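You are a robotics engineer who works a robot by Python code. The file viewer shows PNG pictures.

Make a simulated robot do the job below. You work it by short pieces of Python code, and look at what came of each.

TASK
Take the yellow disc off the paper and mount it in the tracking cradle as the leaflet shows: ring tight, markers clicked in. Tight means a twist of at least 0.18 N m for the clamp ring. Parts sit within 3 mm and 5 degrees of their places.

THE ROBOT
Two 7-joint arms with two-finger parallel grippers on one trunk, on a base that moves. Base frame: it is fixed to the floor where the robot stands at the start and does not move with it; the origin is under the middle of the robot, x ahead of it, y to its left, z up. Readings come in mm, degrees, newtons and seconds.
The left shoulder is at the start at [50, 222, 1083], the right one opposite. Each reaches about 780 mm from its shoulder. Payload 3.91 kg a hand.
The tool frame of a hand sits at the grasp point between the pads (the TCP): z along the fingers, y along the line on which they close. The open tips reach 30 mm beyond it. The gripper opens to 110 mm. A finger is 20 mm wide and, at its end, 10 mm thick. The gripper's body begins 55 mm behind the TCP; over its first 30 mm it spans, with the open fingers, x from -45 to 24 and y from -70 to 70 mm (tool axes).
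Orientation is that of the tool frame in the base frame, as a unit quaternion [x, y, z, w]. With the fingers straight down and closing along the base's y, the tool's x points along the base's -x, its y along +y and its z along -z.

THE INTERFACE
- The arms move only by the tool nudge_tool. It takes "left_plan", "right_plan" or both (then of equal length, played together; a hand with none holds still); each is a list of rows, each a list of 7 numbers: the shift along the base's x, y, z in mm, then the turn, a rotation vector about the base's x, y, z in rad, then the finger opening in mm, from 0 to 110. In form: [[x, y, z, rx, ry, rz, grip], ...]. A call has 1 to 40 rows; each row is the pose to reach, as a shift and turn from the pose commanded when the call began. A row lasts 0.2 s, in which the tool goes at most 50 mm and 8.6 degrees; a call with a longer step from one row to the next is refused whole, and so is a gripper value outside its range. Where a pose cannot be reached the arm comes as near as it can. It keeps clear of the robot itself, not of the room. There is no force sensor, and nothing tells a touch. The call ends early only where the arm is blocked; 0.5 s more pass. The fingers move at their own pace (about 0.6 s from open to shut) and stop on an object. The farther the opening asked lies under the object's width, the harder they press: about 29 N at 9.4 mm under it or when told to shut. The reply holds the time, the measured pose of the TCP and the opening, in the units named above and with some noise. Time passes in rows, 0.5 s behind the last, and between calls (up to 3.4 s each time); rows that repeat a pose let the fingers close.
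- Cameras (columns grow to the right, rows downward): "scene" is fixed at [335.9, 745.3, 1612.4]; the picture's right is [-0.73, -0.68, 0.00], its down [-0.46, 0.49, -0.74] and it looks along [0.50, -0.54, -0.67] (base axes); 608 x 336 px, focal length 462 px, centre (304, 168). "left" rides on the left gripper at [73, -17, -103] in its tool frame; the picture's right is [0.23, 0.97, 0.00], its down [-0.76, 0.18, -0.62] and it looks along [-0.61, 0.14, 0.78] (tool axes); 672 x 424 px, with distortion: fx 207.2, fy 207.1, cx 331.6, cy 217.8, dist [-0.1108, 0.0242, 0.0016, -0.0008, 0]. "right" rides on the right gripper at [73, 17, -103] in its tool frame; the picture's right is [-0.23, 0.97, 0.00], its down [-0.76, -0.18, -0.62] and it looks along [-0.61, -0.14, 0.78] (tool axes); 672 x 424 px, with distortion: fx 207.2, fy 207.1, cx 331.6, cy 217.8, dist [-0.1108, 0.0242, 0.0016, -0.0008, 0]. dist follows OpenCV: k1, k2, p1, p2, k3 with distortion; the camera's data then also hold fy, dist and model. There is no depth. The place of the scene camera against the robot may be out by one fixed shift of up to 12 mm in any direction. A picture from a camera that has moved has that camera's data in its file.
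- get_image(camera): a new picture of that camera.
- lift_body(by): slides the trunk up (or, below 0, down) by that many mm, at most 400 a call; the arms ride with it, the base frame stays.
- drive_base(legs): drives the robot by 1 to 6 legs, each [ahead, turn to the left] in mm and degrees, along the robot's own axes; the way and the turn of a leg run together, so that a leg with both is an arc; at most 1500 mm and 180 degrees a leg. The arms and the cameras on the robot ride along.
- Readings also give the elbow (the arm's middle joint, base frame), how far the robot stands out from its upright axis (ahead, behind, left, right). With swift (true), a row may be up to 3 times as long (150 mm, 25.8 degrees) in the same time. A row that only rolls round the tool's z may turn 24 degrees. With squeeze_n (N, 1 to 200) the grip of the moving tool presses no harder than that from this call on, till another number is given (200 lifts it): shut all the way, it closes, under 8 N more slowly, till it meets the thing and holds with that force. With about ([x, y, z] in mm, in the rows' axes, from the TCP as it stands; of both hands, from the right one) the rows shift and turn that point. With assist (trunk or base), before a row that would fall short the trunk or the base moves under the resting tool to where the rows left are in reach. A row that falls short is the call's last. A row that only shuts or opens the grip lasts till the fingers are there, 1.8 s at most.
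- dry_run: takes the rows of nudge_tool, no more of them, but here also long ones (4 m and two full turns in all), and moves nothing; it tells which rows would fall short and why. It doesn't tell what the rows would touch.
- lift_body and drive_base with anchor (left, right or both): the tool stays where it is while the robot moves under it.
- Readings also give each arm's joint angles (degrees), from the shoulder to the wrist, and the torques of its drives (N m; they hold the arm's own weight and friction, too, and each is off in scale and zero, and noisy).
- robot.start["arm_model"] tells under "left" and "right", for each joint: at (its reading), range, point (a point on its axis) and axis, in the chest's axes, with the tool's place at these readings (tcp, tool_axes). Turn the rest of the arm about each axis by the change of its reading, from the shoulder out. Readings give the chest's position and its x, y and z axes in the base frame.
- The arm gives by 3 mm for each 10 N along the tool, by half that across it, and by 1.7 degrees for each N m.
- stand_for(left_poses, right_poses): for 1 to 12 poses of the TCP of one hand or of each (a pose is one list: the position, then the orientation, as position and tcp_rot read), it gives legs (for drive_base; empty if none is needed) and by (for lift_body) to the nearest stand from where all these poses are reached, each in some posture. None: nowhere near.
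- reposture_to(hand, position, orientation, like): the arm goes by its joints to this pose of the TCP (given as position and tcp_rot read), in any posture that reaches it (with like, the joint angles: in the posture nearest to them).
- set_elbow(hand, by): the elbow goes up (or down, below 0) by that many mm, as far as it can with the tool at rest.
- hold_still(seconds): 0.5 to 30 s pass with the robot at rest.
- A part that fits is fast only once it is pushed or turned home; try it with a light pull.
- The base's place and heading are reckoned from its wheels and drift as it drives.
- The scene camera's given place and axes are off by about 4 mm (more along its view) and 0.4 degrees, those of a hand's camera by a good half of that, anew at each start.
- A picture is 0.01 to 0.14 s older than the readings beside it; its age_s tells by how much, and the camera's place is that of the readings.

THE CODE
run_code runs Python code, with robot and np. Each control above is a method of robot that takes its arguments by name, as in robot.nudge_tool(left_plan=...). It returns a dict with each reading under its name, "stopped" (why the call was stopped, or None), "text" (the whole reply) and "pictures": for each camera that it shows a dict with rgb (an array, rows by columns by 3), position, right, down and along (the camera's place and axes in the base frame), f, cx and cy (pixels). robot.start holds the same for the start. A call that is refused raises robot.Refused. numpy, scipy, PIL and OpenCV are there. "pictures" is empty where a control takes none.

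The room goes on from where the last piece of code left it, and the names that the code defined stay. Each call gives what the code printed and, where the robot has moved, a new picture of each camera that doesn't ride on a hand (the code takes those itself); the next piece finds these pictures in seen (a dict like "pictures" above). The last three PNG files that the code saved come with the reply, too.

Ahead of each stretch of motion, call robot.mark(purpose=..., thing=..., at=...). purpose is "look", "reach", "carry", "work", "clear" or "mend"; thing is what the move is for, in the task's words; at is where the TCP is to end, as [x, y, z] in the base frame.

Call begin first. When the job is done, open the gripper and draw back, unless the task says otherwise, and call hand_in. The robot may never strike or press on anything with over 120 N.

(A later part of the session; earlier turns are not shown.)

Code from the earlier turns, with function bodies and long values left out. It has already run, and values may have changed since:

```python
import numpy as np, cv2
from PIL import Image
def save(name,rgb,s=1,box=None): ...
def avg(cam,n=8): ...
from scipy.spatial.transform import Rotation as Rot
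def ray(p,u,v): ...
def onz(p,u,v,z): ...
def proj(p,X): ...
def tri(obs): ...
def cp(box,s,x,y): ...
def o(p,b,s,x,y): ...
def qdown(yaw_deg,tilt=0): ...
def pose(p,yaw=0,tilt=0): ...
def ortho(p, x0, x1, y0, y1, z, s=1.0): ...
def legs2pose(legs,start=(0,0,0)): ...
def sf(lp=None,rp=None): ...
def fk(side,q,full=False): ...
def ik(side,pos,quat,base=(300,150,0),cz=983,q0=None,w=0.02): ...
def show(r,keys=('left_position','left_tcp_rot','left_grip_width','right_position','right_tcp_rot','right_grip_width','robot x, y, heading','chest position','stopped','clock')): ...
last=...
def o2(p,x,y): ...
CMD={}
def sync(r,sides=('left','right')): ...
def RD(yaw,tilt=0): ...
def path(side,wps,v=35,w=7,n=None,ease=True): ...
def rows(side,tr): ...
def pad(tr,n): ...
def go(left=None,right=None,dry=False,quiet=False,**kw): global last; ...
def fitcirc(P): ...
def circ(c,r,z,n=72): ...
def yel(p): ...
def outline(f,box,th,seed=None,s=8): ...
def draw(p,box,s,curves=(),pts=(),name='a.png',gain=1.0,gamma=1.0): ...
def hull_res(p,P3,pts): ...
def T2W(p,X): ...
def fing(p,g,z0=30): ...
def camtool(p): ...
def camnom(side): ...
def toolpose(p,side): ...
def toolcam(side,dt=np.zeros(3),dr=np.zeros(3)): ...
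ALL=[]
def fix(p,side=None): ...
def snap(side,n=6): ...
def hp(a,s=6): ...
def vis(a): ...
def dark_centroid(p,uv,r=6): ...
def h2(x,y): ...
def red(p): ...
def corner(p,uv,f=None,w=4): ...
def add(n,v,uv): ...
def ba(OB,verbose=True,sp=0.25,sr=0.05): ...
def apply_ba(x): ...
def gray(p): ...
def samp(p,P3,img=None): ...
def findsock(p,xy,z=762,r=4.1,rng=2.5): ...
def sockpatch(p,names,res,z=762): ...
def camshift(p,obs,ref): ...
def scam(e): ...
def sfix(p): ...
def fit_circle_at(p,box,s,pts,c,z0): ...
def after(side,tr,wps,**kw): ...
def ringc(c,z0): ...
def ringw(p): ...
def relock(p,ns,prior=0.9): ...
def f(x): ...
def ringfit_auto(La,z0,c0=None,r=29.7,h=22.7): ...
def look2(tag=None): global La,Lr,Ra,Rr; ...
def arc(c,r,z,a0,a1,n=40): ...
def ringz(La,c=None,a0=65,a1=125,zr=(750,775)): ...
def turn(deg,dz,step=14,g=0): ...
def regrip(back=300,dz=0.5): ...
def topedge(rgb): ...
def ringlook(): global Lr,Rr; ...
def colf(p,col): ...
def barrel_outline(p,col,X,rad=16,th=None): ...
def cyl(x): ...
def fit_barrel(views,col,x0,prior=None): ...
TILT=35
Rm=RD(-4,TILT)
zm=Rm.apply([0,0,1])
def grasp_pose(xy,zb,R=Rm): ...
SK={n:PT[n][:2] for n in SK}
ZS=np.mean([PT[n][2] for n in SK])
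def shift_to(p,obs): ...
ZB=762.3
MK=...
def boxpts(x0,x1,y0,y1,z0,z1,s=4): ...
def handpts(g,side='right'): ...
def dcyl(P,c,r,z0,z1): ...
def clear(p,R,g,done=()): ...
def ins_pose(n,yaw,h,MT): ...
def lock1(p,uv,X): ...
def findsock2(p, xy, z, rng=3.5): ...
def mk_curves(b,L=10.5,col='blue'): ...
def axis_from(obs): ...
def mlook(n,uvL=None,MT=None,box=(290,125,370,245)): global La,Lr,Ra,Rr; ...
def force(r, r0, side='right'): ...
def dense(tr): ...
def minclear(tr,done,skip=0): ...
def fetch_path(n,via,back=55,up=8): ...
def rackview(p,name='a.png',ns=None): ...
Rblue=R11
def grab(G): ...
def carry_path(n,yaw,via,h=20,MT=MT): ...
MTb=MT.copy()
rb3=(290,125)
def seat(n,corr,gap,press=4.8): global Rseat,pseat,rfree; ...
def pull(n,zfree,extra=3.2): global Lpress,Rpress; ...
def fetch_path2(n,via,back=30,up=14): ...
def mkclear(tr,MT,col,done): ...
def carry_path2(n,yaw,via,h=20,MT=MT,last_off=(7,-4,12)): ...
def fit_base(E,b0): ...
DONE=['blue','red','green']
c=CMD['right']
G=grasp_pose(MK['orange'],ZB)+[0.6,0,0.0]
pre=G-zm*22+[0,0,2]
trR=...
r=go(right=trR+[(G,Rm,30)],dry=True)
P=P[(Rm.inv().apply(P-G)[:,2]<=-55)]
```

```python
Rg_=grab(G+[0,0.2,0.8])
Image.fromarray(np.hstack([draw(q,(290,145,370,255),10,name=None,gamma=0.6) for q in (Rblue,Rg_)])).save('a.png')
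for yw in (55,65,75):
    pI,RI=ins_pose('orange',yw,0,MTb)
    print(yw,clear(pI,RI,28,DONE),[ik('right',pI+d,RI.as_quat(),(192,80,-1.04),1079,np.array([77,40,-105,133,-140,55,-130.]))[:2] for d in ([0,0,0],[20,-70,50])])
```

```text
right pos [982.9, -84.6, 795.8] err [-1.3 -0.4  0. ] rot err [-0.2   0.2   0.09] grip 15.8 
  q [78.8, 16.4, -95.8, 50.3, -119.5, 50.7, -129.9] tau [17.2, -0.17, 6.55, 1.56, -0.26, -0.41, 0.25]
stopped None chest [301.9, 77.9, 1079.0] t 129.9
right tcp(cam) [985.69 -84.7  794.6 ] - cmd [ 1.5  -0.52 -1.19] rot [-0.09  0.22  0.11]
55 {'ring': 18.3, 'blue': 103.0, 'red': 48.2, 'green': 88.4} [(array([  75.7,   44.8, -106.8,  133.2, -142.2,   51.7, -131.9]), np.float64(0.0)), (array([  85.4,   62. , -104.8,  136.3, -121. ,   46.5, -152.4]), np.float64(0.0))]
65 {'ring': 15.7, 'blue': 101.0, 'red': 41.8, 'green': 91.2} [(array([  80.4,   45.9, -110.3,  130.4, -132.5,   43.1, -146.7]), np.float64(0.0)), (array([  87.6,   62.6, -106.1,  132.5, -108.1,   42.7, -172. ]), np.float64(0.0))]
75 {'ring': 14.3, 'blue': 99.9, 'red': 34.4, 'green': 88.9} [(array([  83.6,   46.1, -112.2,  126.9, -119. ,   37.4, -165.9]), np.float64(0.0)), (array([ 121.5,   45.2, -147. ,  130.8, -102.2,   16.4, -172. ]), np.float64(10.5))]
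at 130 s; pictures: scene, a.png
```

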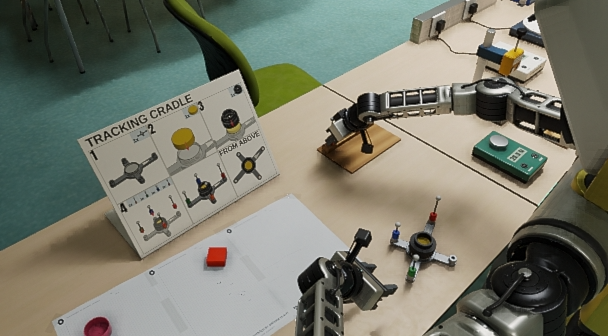

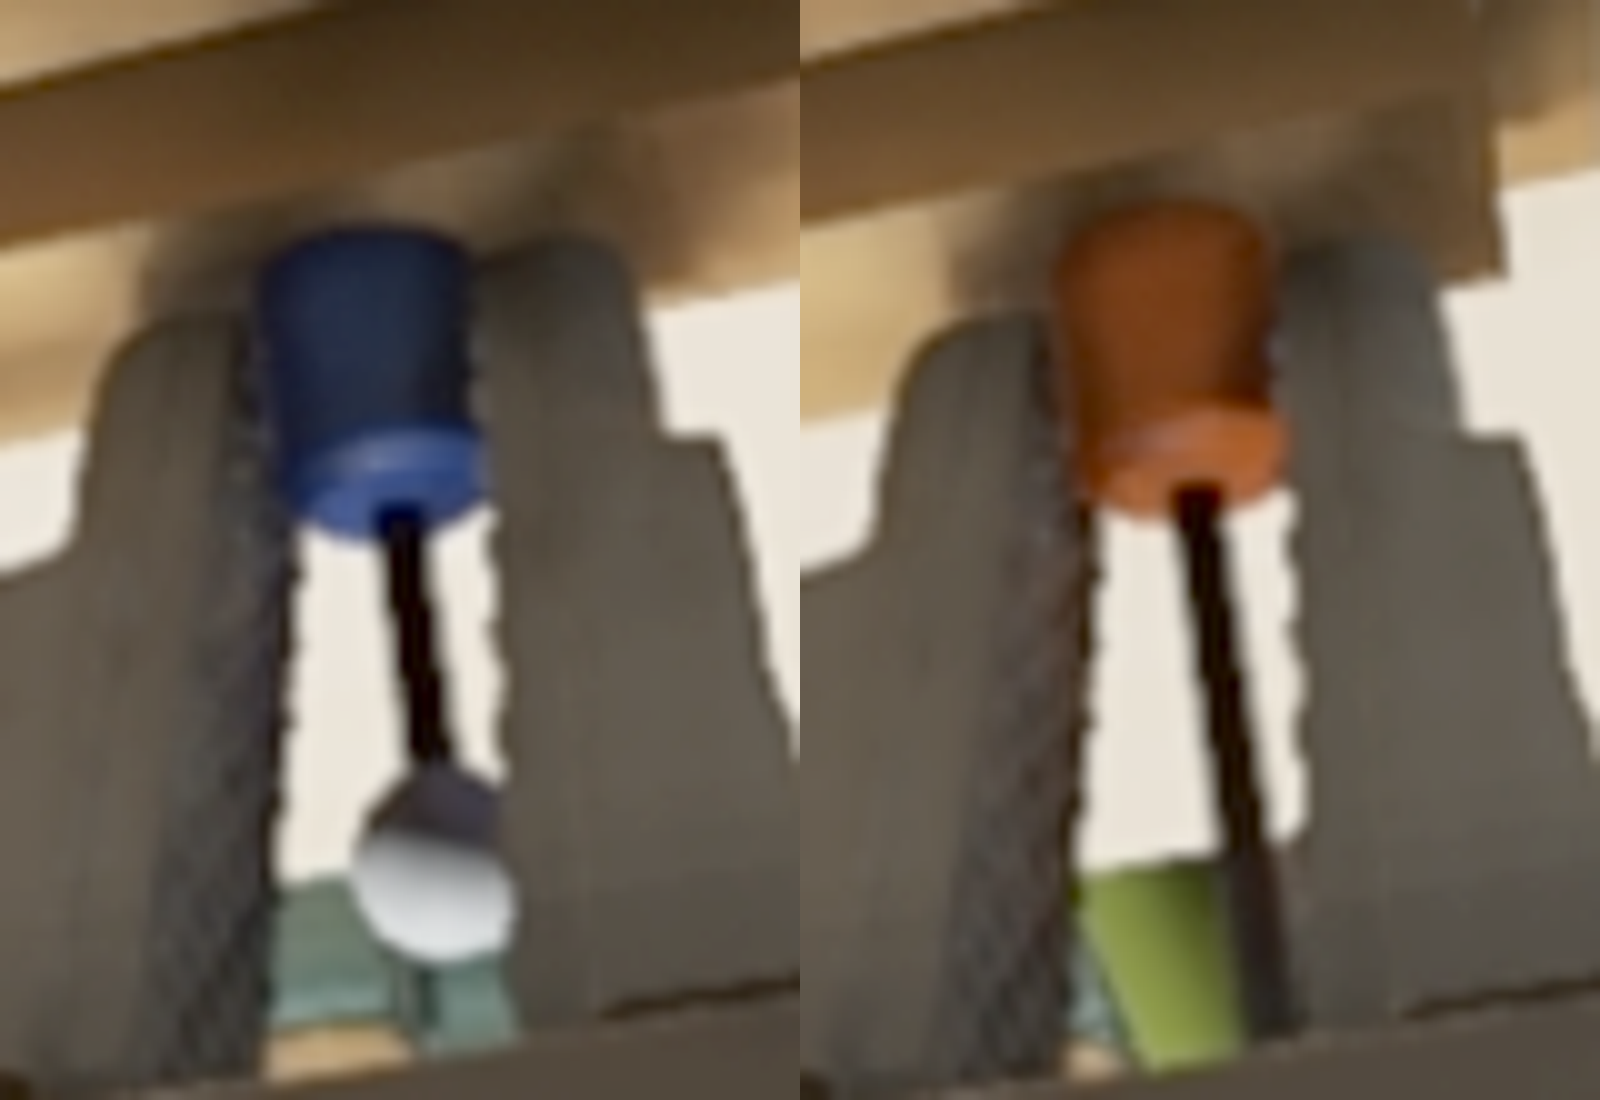

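```python
MT=MTb+Rm.inv().apply([-0.2,0,-1.8])
pI,RI=ins_pose('orange',54,20,MT)
robot.mark(purpose='carry',thing='orange marker',at=list(map(float,pI-[0,0,20])))
c=CMD['right']
go(right=[(c['p']+d,Rm,0) for d in ([0,0,3],[0,0,10],[0,0,22],[-4,0,34])])
b0=np.array(last['robot x, y, heading'])
r=robot.drive_base(legs=[[-115,0]]);last=r;show(r)
Rr=fix(avg('right',6),'right');Lr=fix(avg('left',6),'left')
b1=np.array(r['robot x, y, heading']);Rz=Rot.from_euler('z',b1[2]-b0[2],degrees=True)
for s_,p in(('left',Lr),('right',Rr)):
    q=Rz.apply(CMD[s_]['p']-np.r_[b0[:2],0])+np.r_[b1[:2],0]
    print(s_,'rode to',q.round(1),'read',r[s_+'_position'],p['tcp'].round(1))
    CMD[s_]={'p':q,'R':Rz*CMD[s_]['R'],'g':CMD[s_]['g']}
save('left.png',Lr['rgb'],2)
```

```text
right pos [978.9, -84.8, 829.1] err [-1.3 -0.6 -0.7] rot err [-0.2   0.2   0.09] grip 15.8 
  q [82.2, 19.1, -95.3, 56.1, -118.9, 54.7, -128.7] tau [17.19, 0.41, 7.24, 1.29, -0.18, -0.3, 0.17]
stopped None chest [302.0, 77.9, 1079.0] t 131.2
left_position [485.1, 246.9, 835.9]
left_tcp_rot [-0.582, 0.696, -0.27, -0.322]
left_grip_width 50.2
right_position [865.0, -83.1, 830.0]
right_tcp_rot [0.032, 0.954, -0.011, 0.299]
right_grip_width 15.8
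robot x, y, heading [187.6, 80.6, -1.2]
chest position [186.7, 79.6, 1079.3]
stopped None
clock 132.6
left rode to [483.3 244.9 835. ] read [485.1, 246.9, 835.9] [485.1 247.4 835.8]
right rode to [864.1 -83.6 829.8] read [865.0, -83.1, 830.0] [864.5 -83.5 828.8]
at 133 s; pictures: scene, left.png
```

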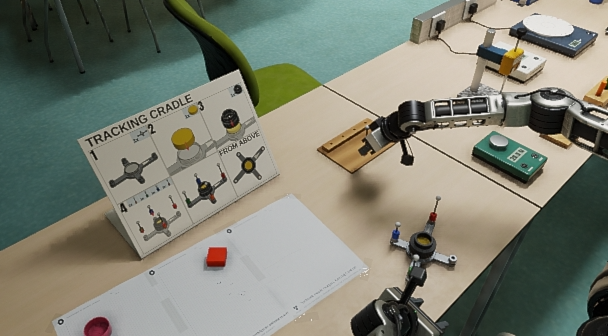

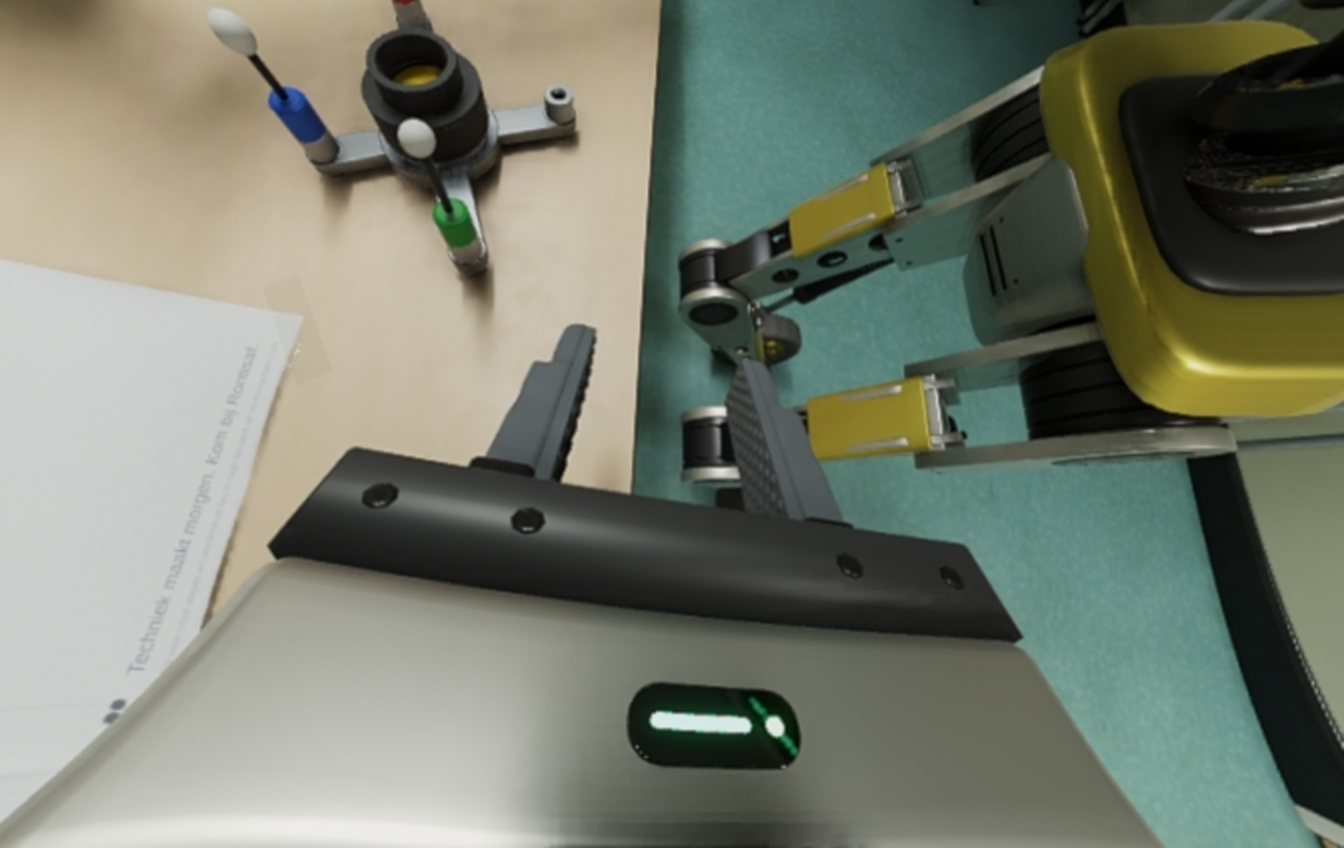

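```python
so=findsock2(Lr,SK['sO'],ZS);print('socket now',so,'was',SK['sO'],'(left camera before the drive)',findsock2(ALL[-4] if ALL[-4]['side']=='left' else ALL[-5],SK['sO'],ZS))
trR=path('right',[(np.array([700,-110,835.]),RD(18,TILT),0),(np.array([590,-100,835.]),RD(38,TILT),0),(np.array([535,-30,830.]),RD(50,TILT),0),(pI+[0,-6,7],RD(54,TILT),0),(pI,RI,0)],v=40)
print(len(trR),minclear(trR,DONE),mkclear(trR,MT,'orange',DONE));r=go(right=trR+[(pI-[0,0,26],RI,0)],dry=True)
```

```text
socket now [531.29870817  33.80815364] was [530.53194563  37.29047367] (left camera before the drive) [532.34135573  36.02482196]
15 {'ring': 27.6, 'blue': 108.0, 'red': 32.7, 'green': 89.7} {'ring': 34.4, 'blue': 119.9, 'red': 48.5, 'green': 94.5}
every row is in reach
at 133 s; pictures: scene
```

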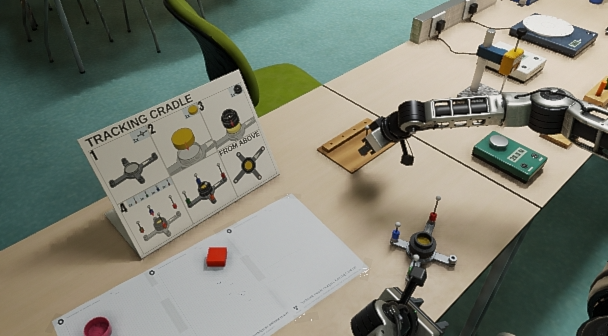

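```python
pI=pI+[-0.5,-1.5,0]
trR=path('right',[(np.array([700,-110,835.]),RD(18,TILT),0),(np.array([590,-100,835.]),RD(38,TILT),0),(np.array([535,-30,830.]),RD(50,TILT),0),(pI+[0,-6,7],RD(54,TILT),0),(pI,RI,0)],v=40)
go(right=trR)
Rr=snap('right');Lr=snap('left');save('right.png',Rr['rgb'],2)
draw(Rr,(290,125,370,245),10,name='a.png',gamma=0.6);draw(Lr,(245,5,315,75),14,name='b.png',gamma=0.7)
```

```text
right pos [522.8, 26.3, 816.7] err [0.5 1.1 0.6] rot err [-0.21  0.14  0.2 ] grip 15.8 
  q [77.2, 45.2, -103.1, 134.6, -137.0, 54.8, -133.3] tau [9.15, 1.48, 6.92, 3.53, -0.31, -0.47, 0.23]
stopped None chest [186.3, 79.5, 1079.3] t 135.9
right tcp(cam) [523.32  26.53 816.89] - cmd [1.   1.34 0.8 ] rot [-0.3   0.17  0.05]
left tcp(cam) [484.72 247.21 835.79] - cmd [1.4  2.29 0.79] rot [ 0.21 -0.19 -0.1 ]
at 136 s; pictures: scene, right.png, a.png, b.png
```

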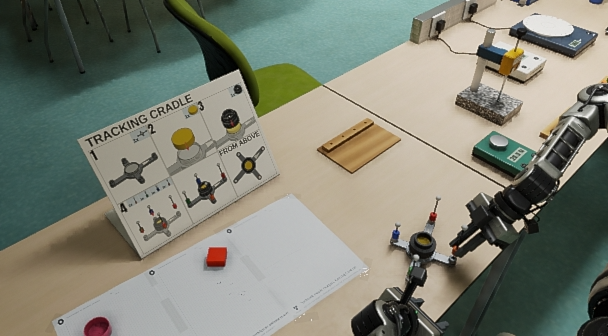

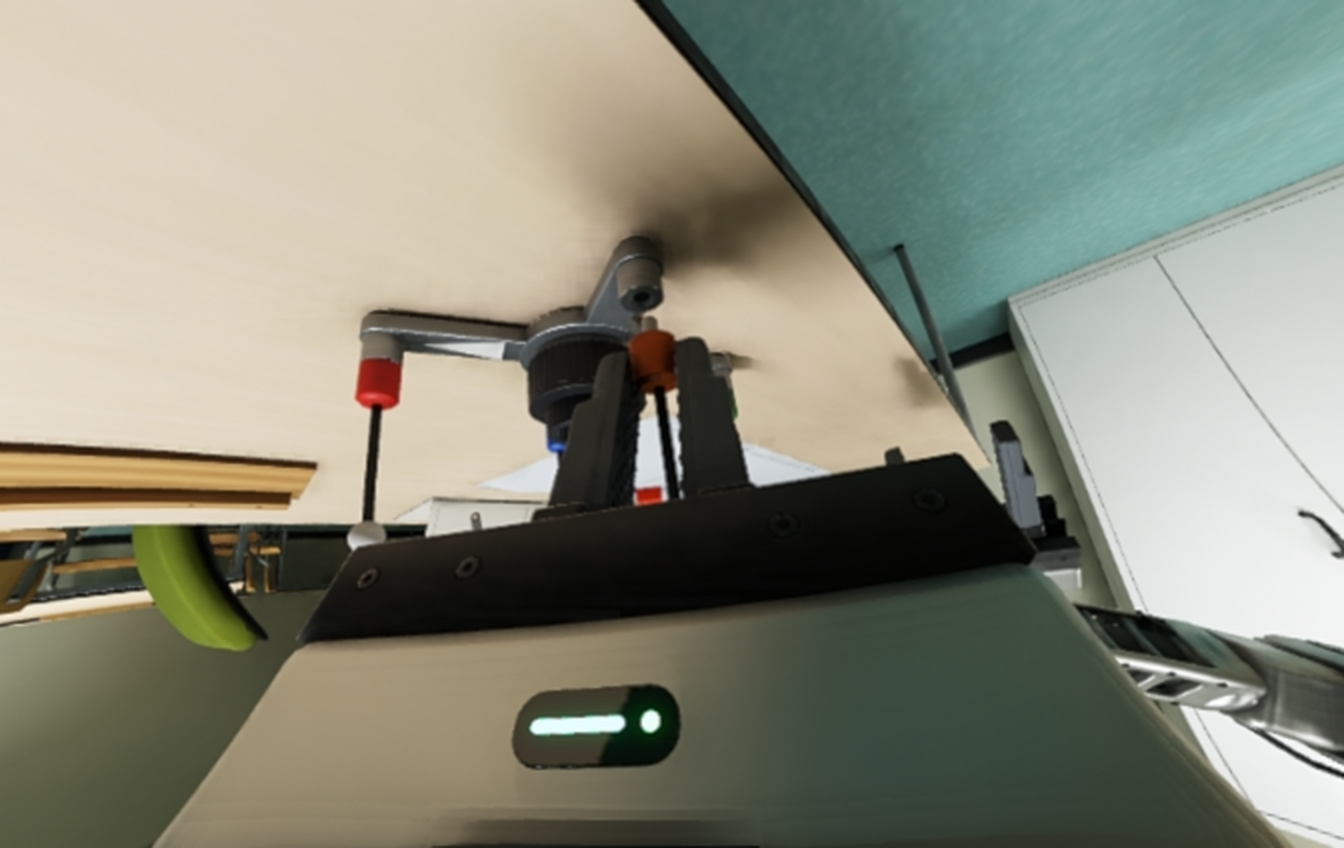

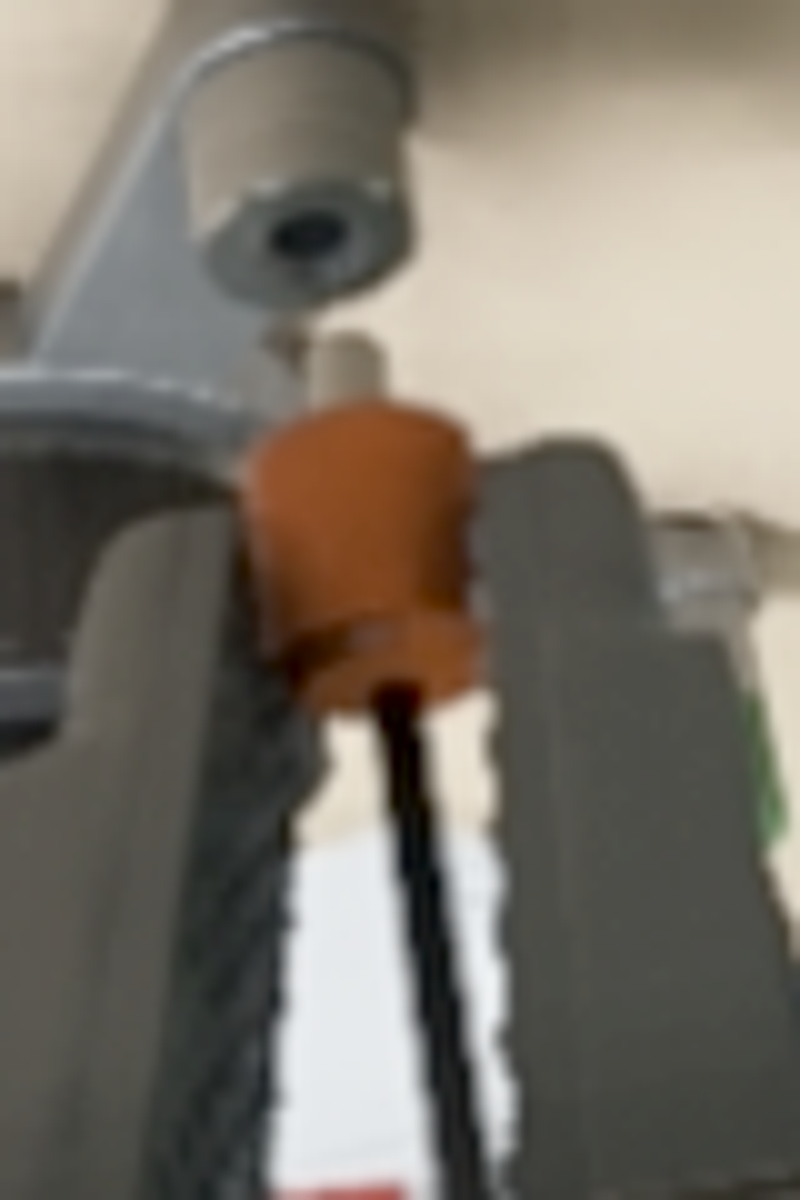

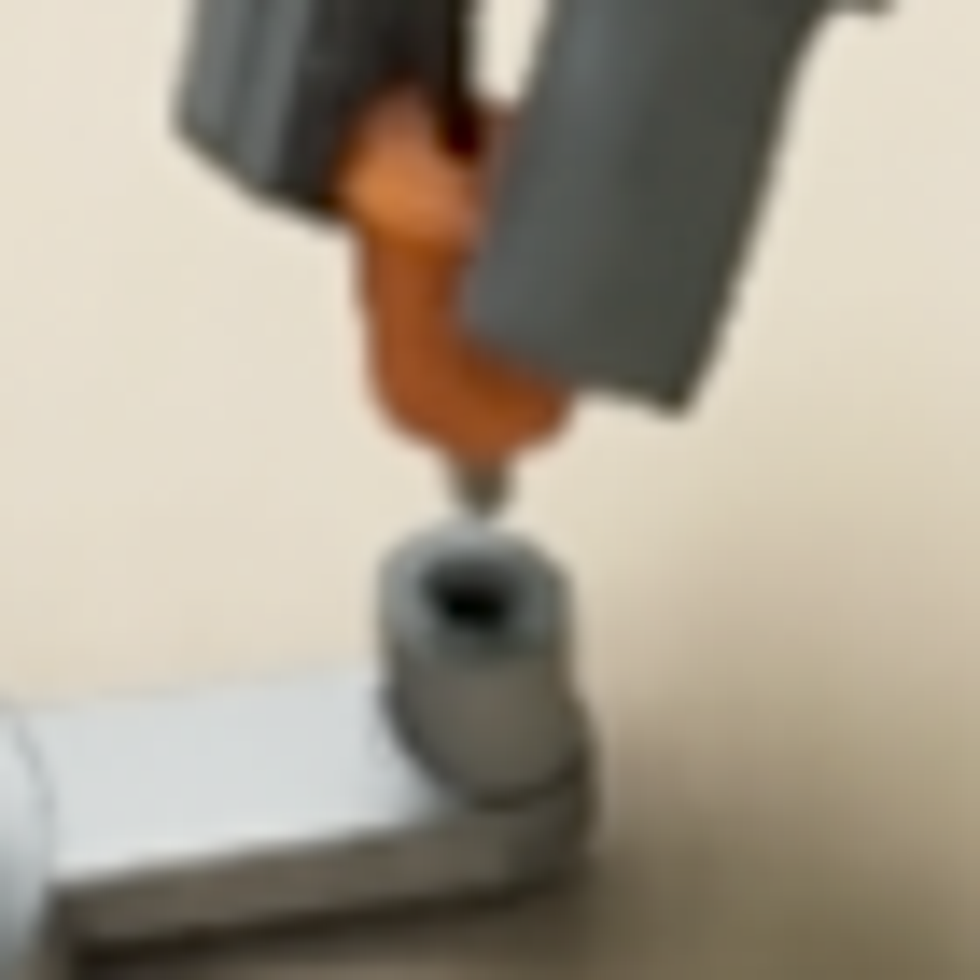

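```python
X=np.r_[SK['sO'],ZS];lb5=(245,5)
Ra=lock1(Rr,cp(rb3,10,309,243),X);La=lock1(Lr,cp(lb5,14,473,592),X)
bm=T2W(Ra,MT)-X;print('from tool model',bm)
tip,e=tri([o(Ra,rb3,10,348,348),o(La,lb5,14,481,500)]);print('tip',tip-X,e)
d=0.7*(tip-X+[0,0,10])+0.3*bm;print(d)
if np.linalg.norm(d[:2])<3.5 and np.linalg.norm((tip-X)[:2]-bm[:2])<2: seat('orange',-d[:2],d[2],press=4.3)
```

```text
lock shift [-1.93  1.27 -0.65]
 lock shift [-0.57  1.29 -1.68]
from tool model [-1.54679416  0.9417519  20.07357795]
tip [-1.24204829  1.48285656  9.54664414] [0.066810133014384, 0.06681013301448585]
[-1.33347205  1.32052516 19.70472429]
right pos [523.0, 25.2, 801.5] err [-0.7  1.3 -0.4] rot err [-0.13  0.3   0.15] grip 15.8 
  q [75.2, 45.3, -104.0, 133.0, -139.4, 53.2, -133.6] tau [9.25, 1.07, 6.48, 3.33, -0.26, -0.28, 0.26]
stopped None chest [186.4, 79.6, 1079.3] t 137.2
entry force [ 0.1 -0.2 -0.9]
right tcp(cam) [523.65  25.35 801.01] - cmd [ 0.    1.47 -0.88] rot [-0.16  0.25  0.13]
left tcp(cam) [484.79 247.4  835.6 ] - cmd [1.48 2.48 0.6 ] rot [ 0.21 -0.18 -0.08]
base (by readings) [ 0.67 -1.42  4.85]
right pos [522.9, 24.7, 797.3] err [-0.8  0.8  5.2] rot err [ 0.05 -0.3   0.14] grip 15.8 
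  q [74.2, 45.3, -104.2, 132.7, -141.1, 52.7, -133.5] tau [5.37, 1.39, 2.91, 1.77, 0.29, 0.19, 0.25]
stopped None chest [185.2, 79.5, 1078.7] t 138.3
press force [  1.1   3.  -12.5]
right tcp(cam) [523.99  24.3  796.79] - cmd [0.34 0.43 4.71] rot [-0.07 -0.21  0.26]
left tcp(cam) [484.61 248.1  835.98] - cmd [1.29 3.18 0.98] rot [ 0.2  -0.25 -0.17]
base (by readings) [ 1.25 -2.4   0.72]
at 138 s; pictures: scene, a.png, b.png
```

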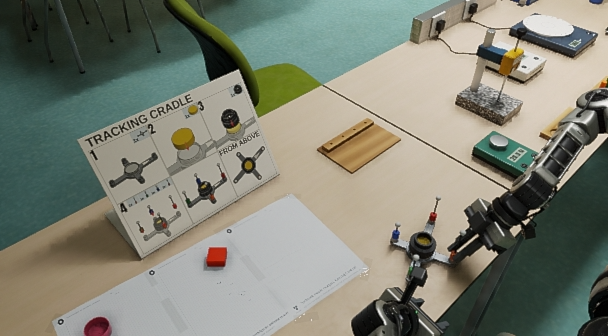

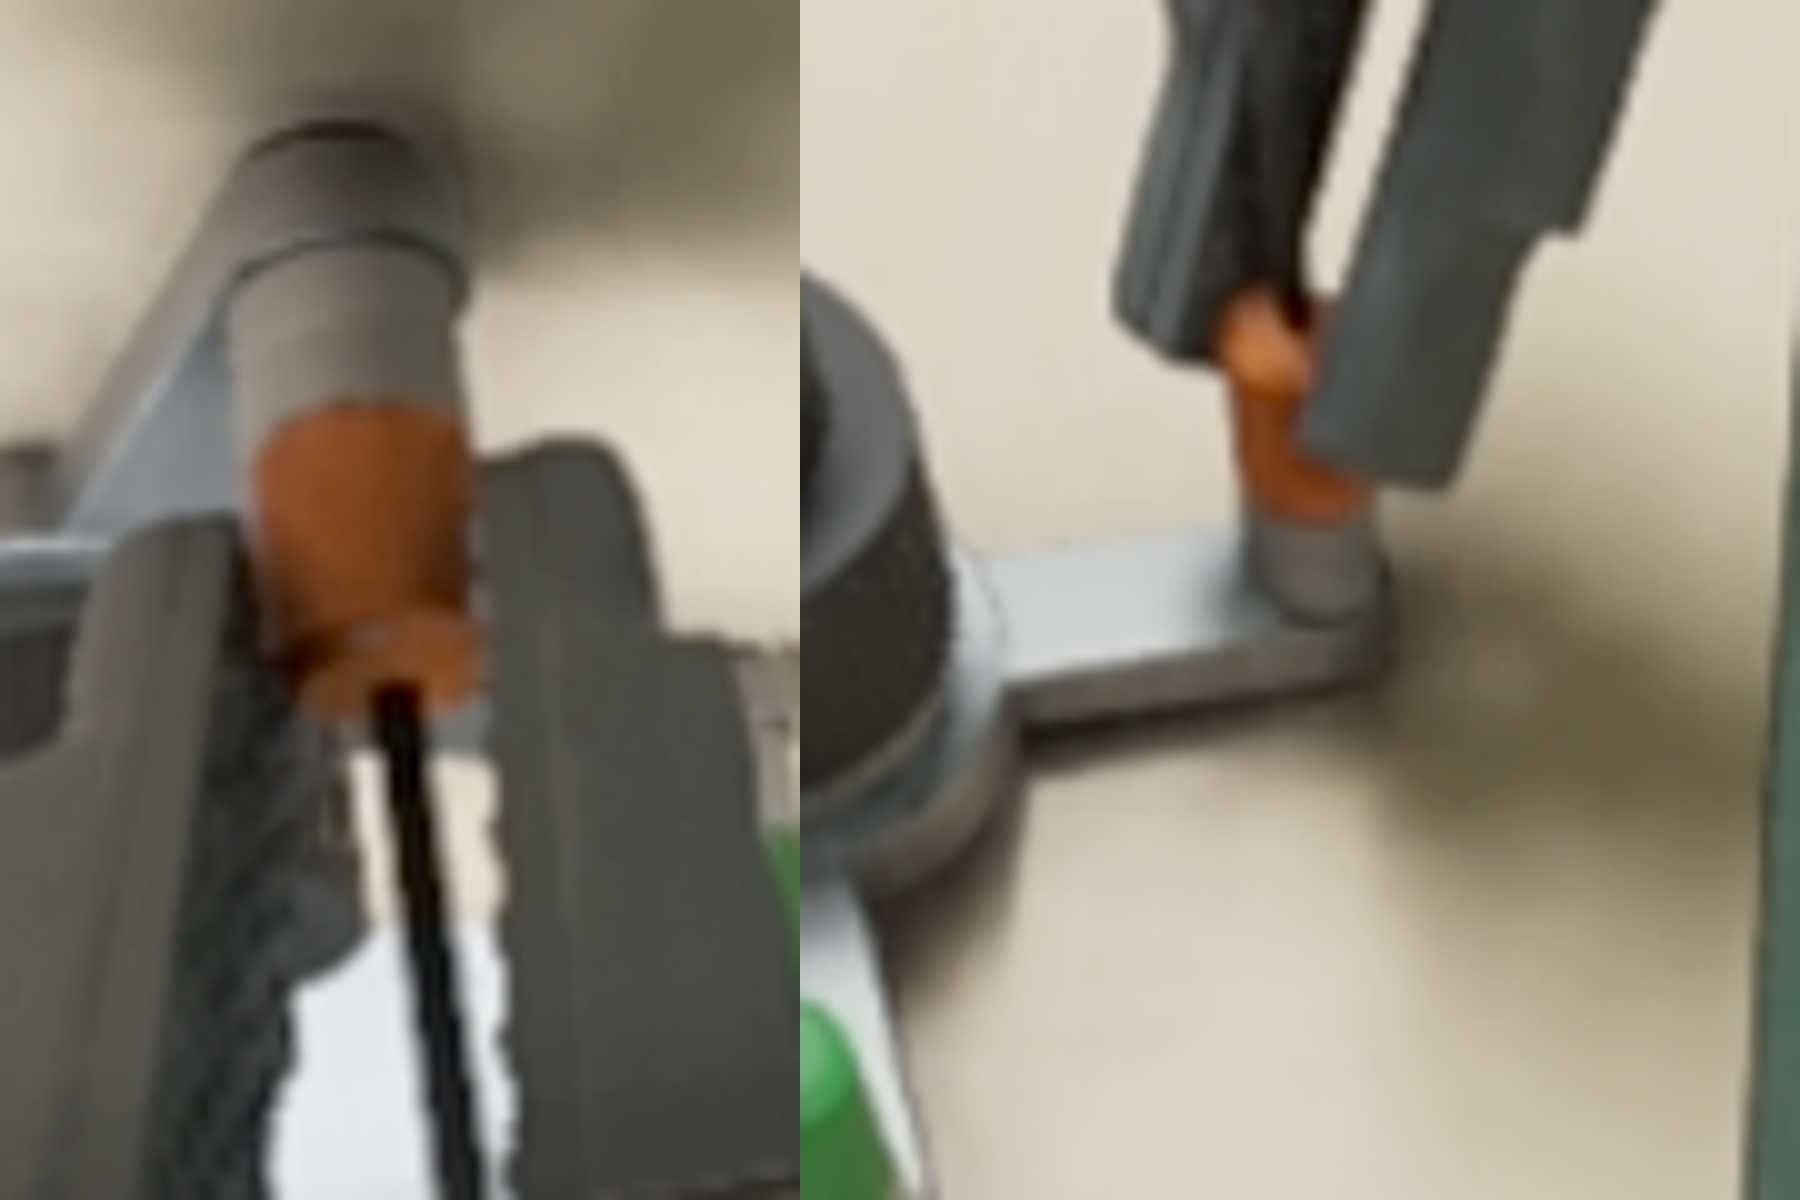

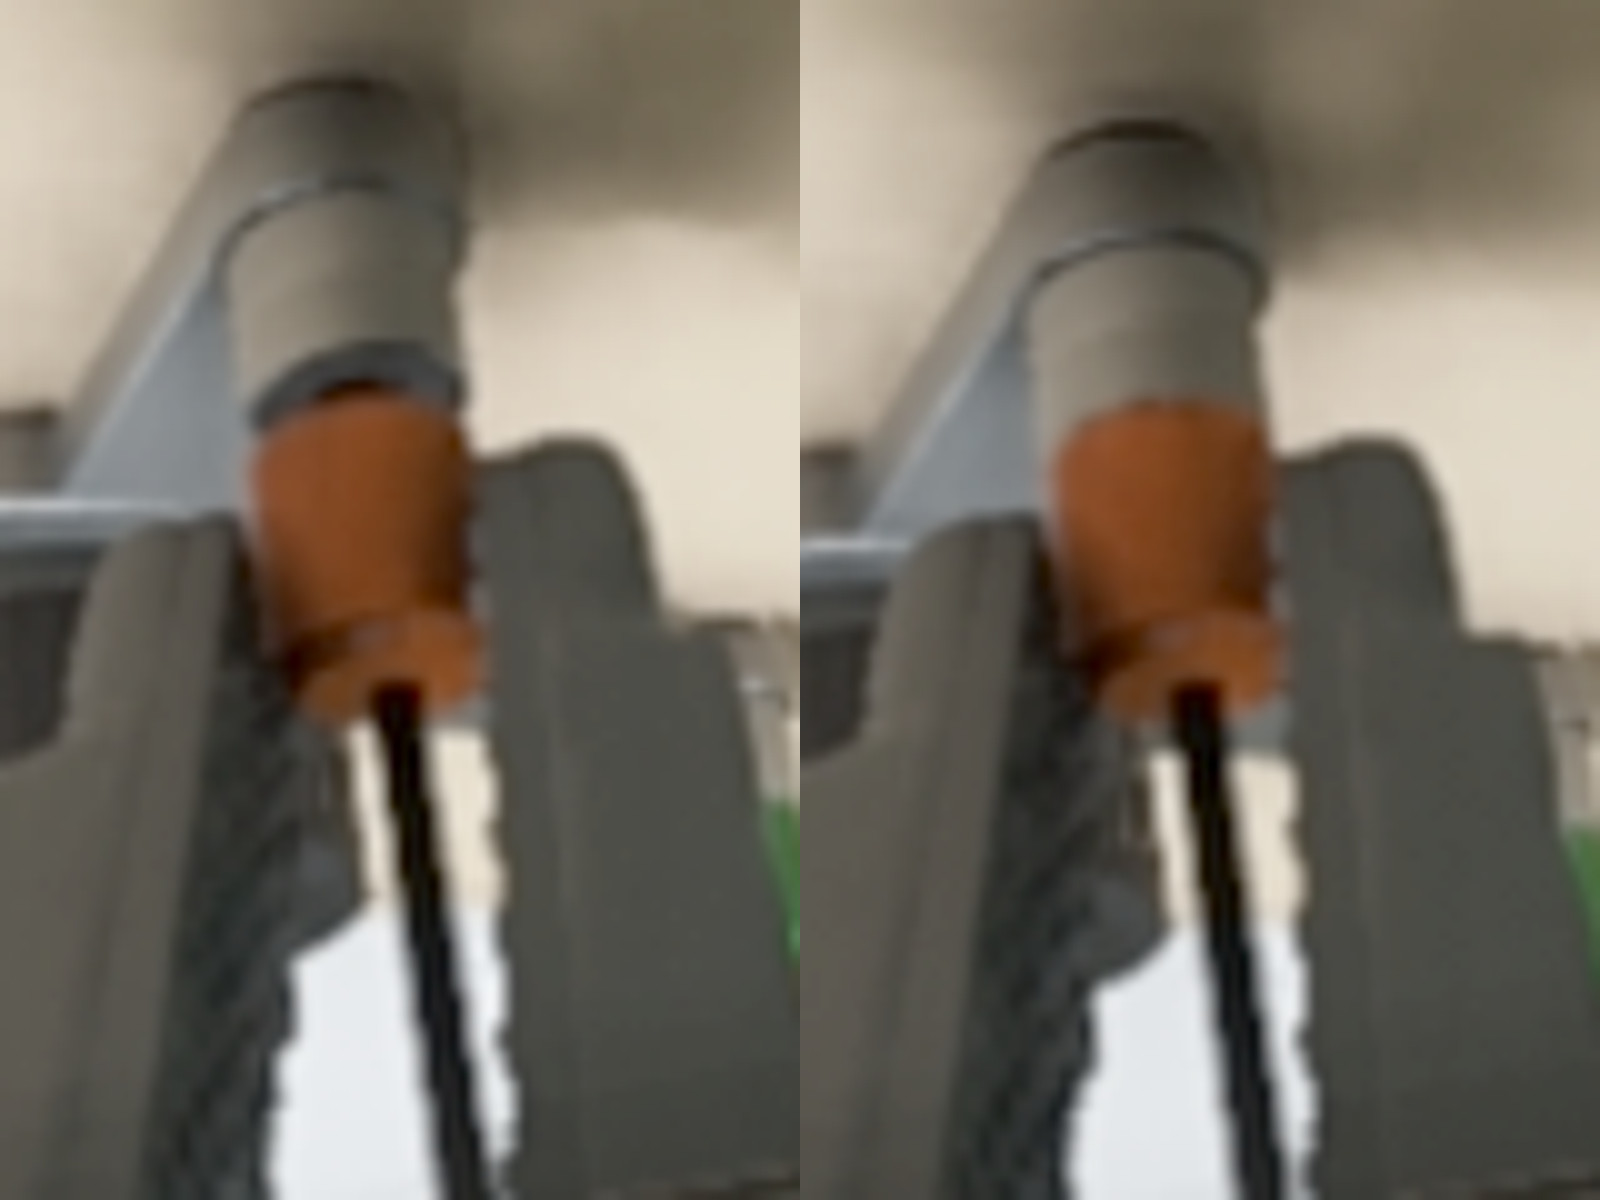

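```python
pull('orange',4.4,3.0)
```

```text
right pos [522.4, 24.8, 799.8] err [-1.3  0.9 -0.7] rot err [ 0.   -0.04  0.25] grip 17.0 
  q [74.5, 45.4, -104.1, 133.0, -140.6, 53.0, -133.5] tau [10.72, 1.45, 8.35, 4.28, -0.4, -0.63, 0.16]
stopped None chest [185.6, 80.7, 1079.1] t 139.6
pull force [-1.2 -1.6  6.4]
right tcp(cam) [523.69  24.91 798.91] - cmd [ 0.04  1.04 -1.58] rot [-0.13 -0.    0.22]
left tcp(cam) [485.89 248.01 835.76] - cmd [2.57 3.09 0.76] rot [ 0.21 -0.28 -0.11]
base (by readings) [ 0.83 -1.83  2.79]
at 140 s; pictures: scene, a.png, b.png
```

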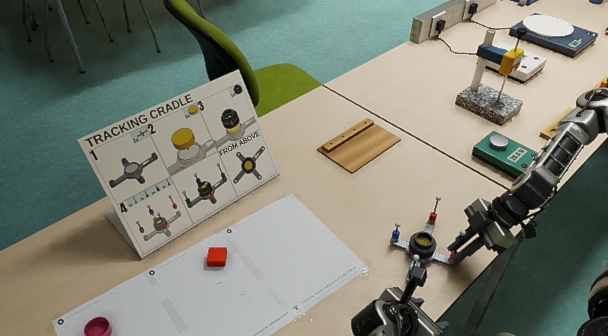

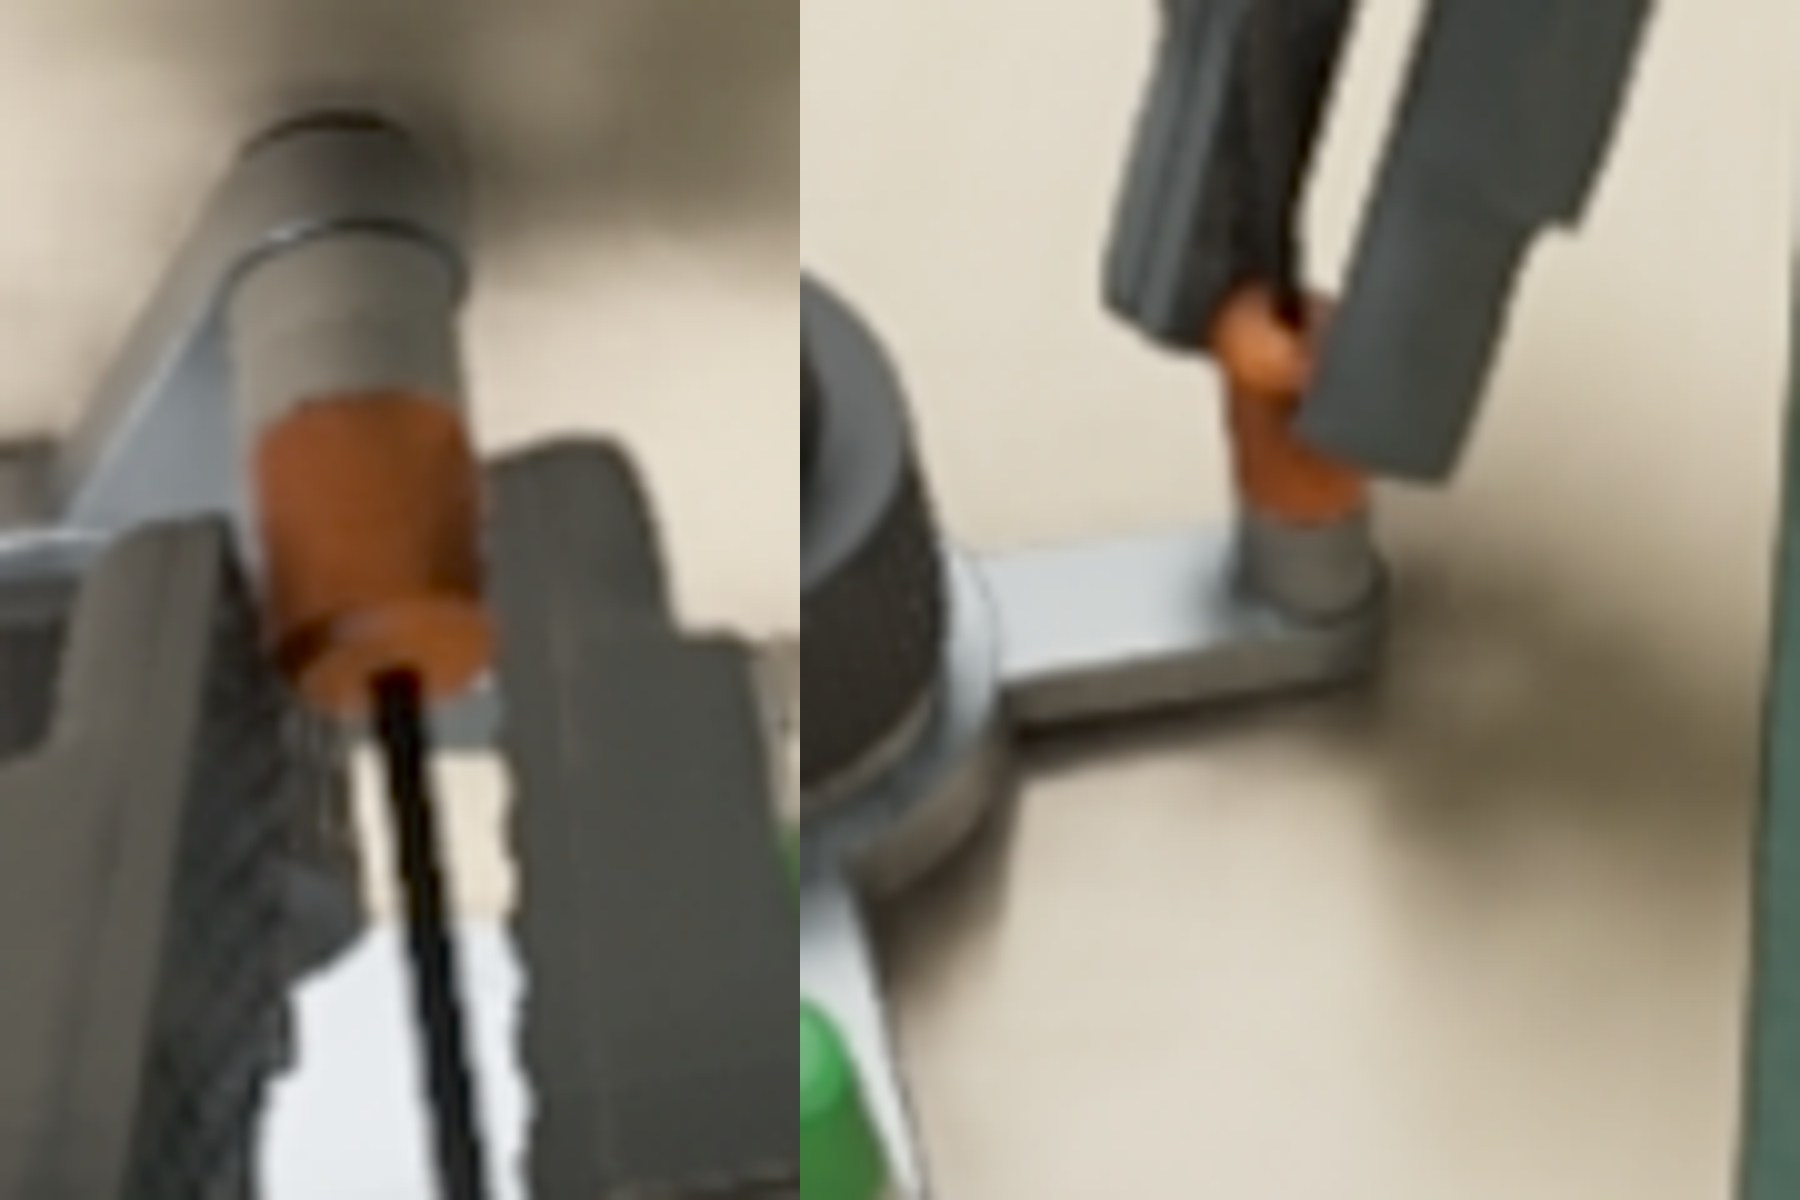

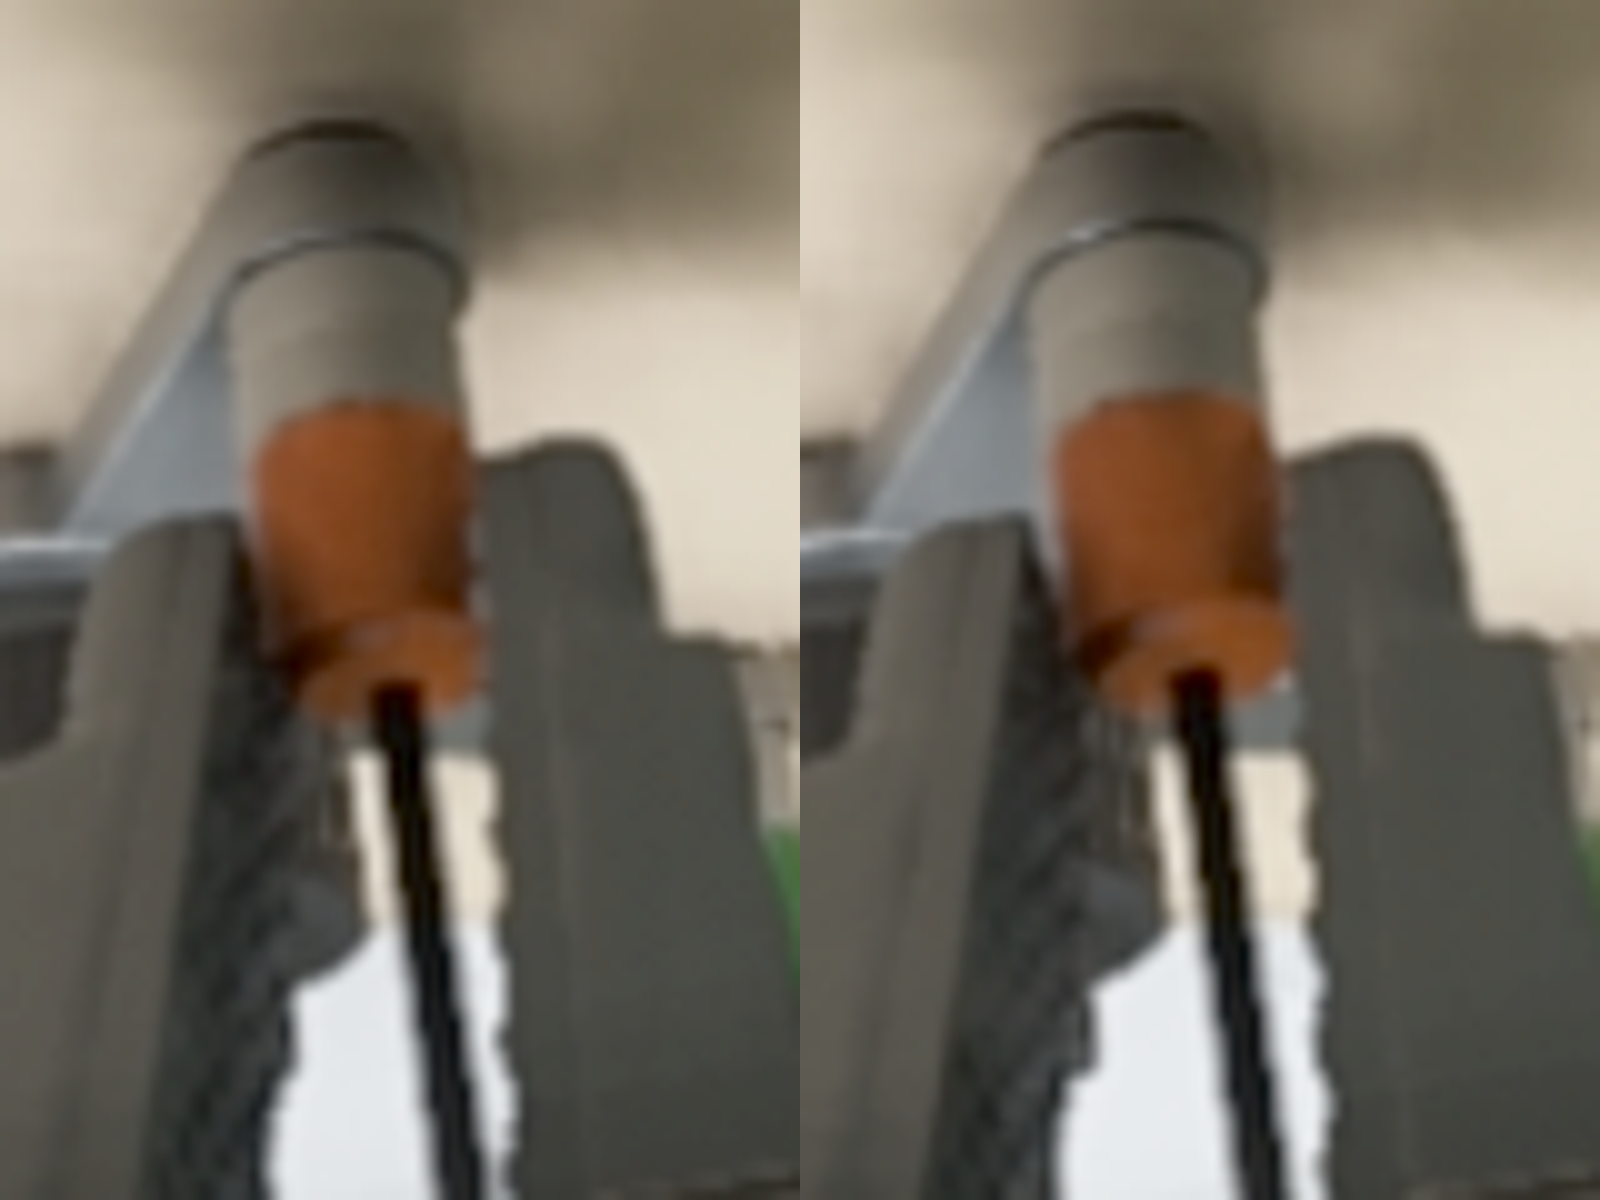

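```python
c=CMD['right'];p0=c['p'].copy();R0=c['R']
d=np.array([np.cos(np.radians(54)),np.sin(np.radians(54)),0])
tr=[(p0-[0,0,1.2],R0,30)]
tr=after('right',tr,[(p0-33*d+[0,0,4],R0,32),((512,-55,822),RD(56,35),42),((520,-115,860),RD(60,35),60)],v=26)
for p,R,g in tr: print(p.round(1),round(g,1),clear(p,R,g,['blue','red','green','orange']))
print(minclear(tr,['blue','red','green','orange']))
go(right=tr,dry=True);
```

```text
[523.7  23.9 799.3] 30 {'ring': 18.9, 'blue': 103.0, 'red': 49.5, 'green': 89.6, 'orange': 5.4}
[518.1  18.9 800. ] 30.4 {'ring': 26.3, 'blue': 110.1, 'red': 53.7, 'green': 97.0, 'orange': 7.2}
[506.    4.4 802.8] 31.5 {'ring': 44.8, 'blue': 127.2, 'red': 63.8, 'green': 115.8, 'orange': 15.1}
[505.1 -15.1 807.7] 34.4 {'ring': 59.4, 'blue': 138.0, 'red': 69.3, 'green': 132.7, 'orange': 26.7}
[508.7 -36.4 814.6] 38.4 {'ring': 75.2, 'blue': 148.7, 'red': 71.7, 'green': 149.8, 'orange': 41.6}
[512.3 -57.1 822.9] 42.6 {'ring': 92.3, 'blue': 161.6, 'red': 69.8, 'green': 167.5, 'orange': 57.3}
[515.  -76.4 832.9] 48.2 {'ring': 110.5, 'blue': 174.9, 'red': 73.3, 'green': 184.5, 'orange': 73.8}
[517.5 -95.  844.7] 53.7 {'ring': 127.3, 'blue': 189.1, 'red': 81.2, 'green': 201.0, 'orange': 90.4}
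[ 519.4 -109.8  855.7] 58.3 {'ring': 142.1, 'blue': 201.3, 'red': 89.9, 'green': 214.6, 'orange': 103.9}
[ 520. -115.  860.] 60.0 {'ring': 147.7, 'blue': 205.9, 'red': 93.3, 'green': 219.5, 'orange': 108.7}
{'ring': 18.9, 'blue': 103.0, 'red': 49.5, 'green': 89.6, 'orange': 5.4}
right hand would fall short: row 9, 10 (row 9: joint 3, 7 at its end (1 is at the shoulder); short by 7.0 mm and 0.0 degrees; another posture of the arm reaches the last pose; with assist the robot looks for a place from which the rows are in reach)
at 140 s; pictures: scene
```

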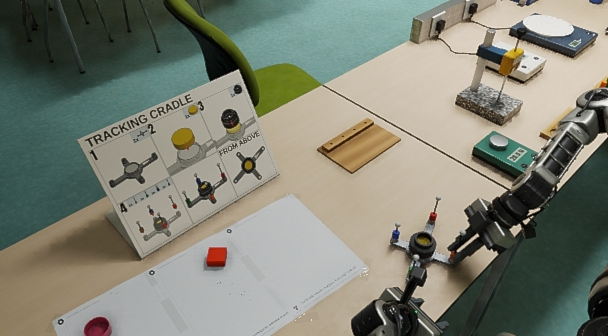

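```python
for y1,y2 in ((48,38),(50,45)):
    tr=[(p0-[0,0,1.2],R0,30)]
    tr=after('right',tr,[(p0-33*d+[0,0,4],R0,32),((505,-55,822),RD(y1,35),42),((505,-110,860),RD(y2,35),60)],v=26)
    print(minclear(tr,['blue','red','green','orange']),clear(*tr[-1],['blue','red','green','orange']))
    go(right=tr,dry=True)
```

```text
{'ring': 18.9, 'blue': 103.0, 'red': 49.5, 'green': 89.6, 'orange': 5.4} {'ring': 139.9, 'blue': 207.9, 'red': 112.8, 'green': 208.9, 'orange': 98.0}
right hand would fall short: row 7, 8, 9, 10 (row 7: joint 4 at its end (1 is at the shoulder); short by 10.0 mm and 1.0 degrees; the last pose is in reach with the trunk moved by 50.0 mm; with assist the robot looks for a place from which the rows are in reach)
{'ring': 18.9, 'blue': 103.0, 'red': 49.5, 'green': 89.6, 'orange': 5.4} {'ring': 144.0, 'blue': 212.2, 'red': 108.8, 'green': 211.9, 'orange': 100.8}
right hand would fall short: row 8, 9, 10 (row 8: joint 4 at its end (1 is at the shoulder); short by 18.0 mm and 1.0 degrees; the last pose is in reach with the trunk moved by 50.0 mm; with assist the robot looks for a place from which the rows are in reach)
at 140 s; pictures: scene
```

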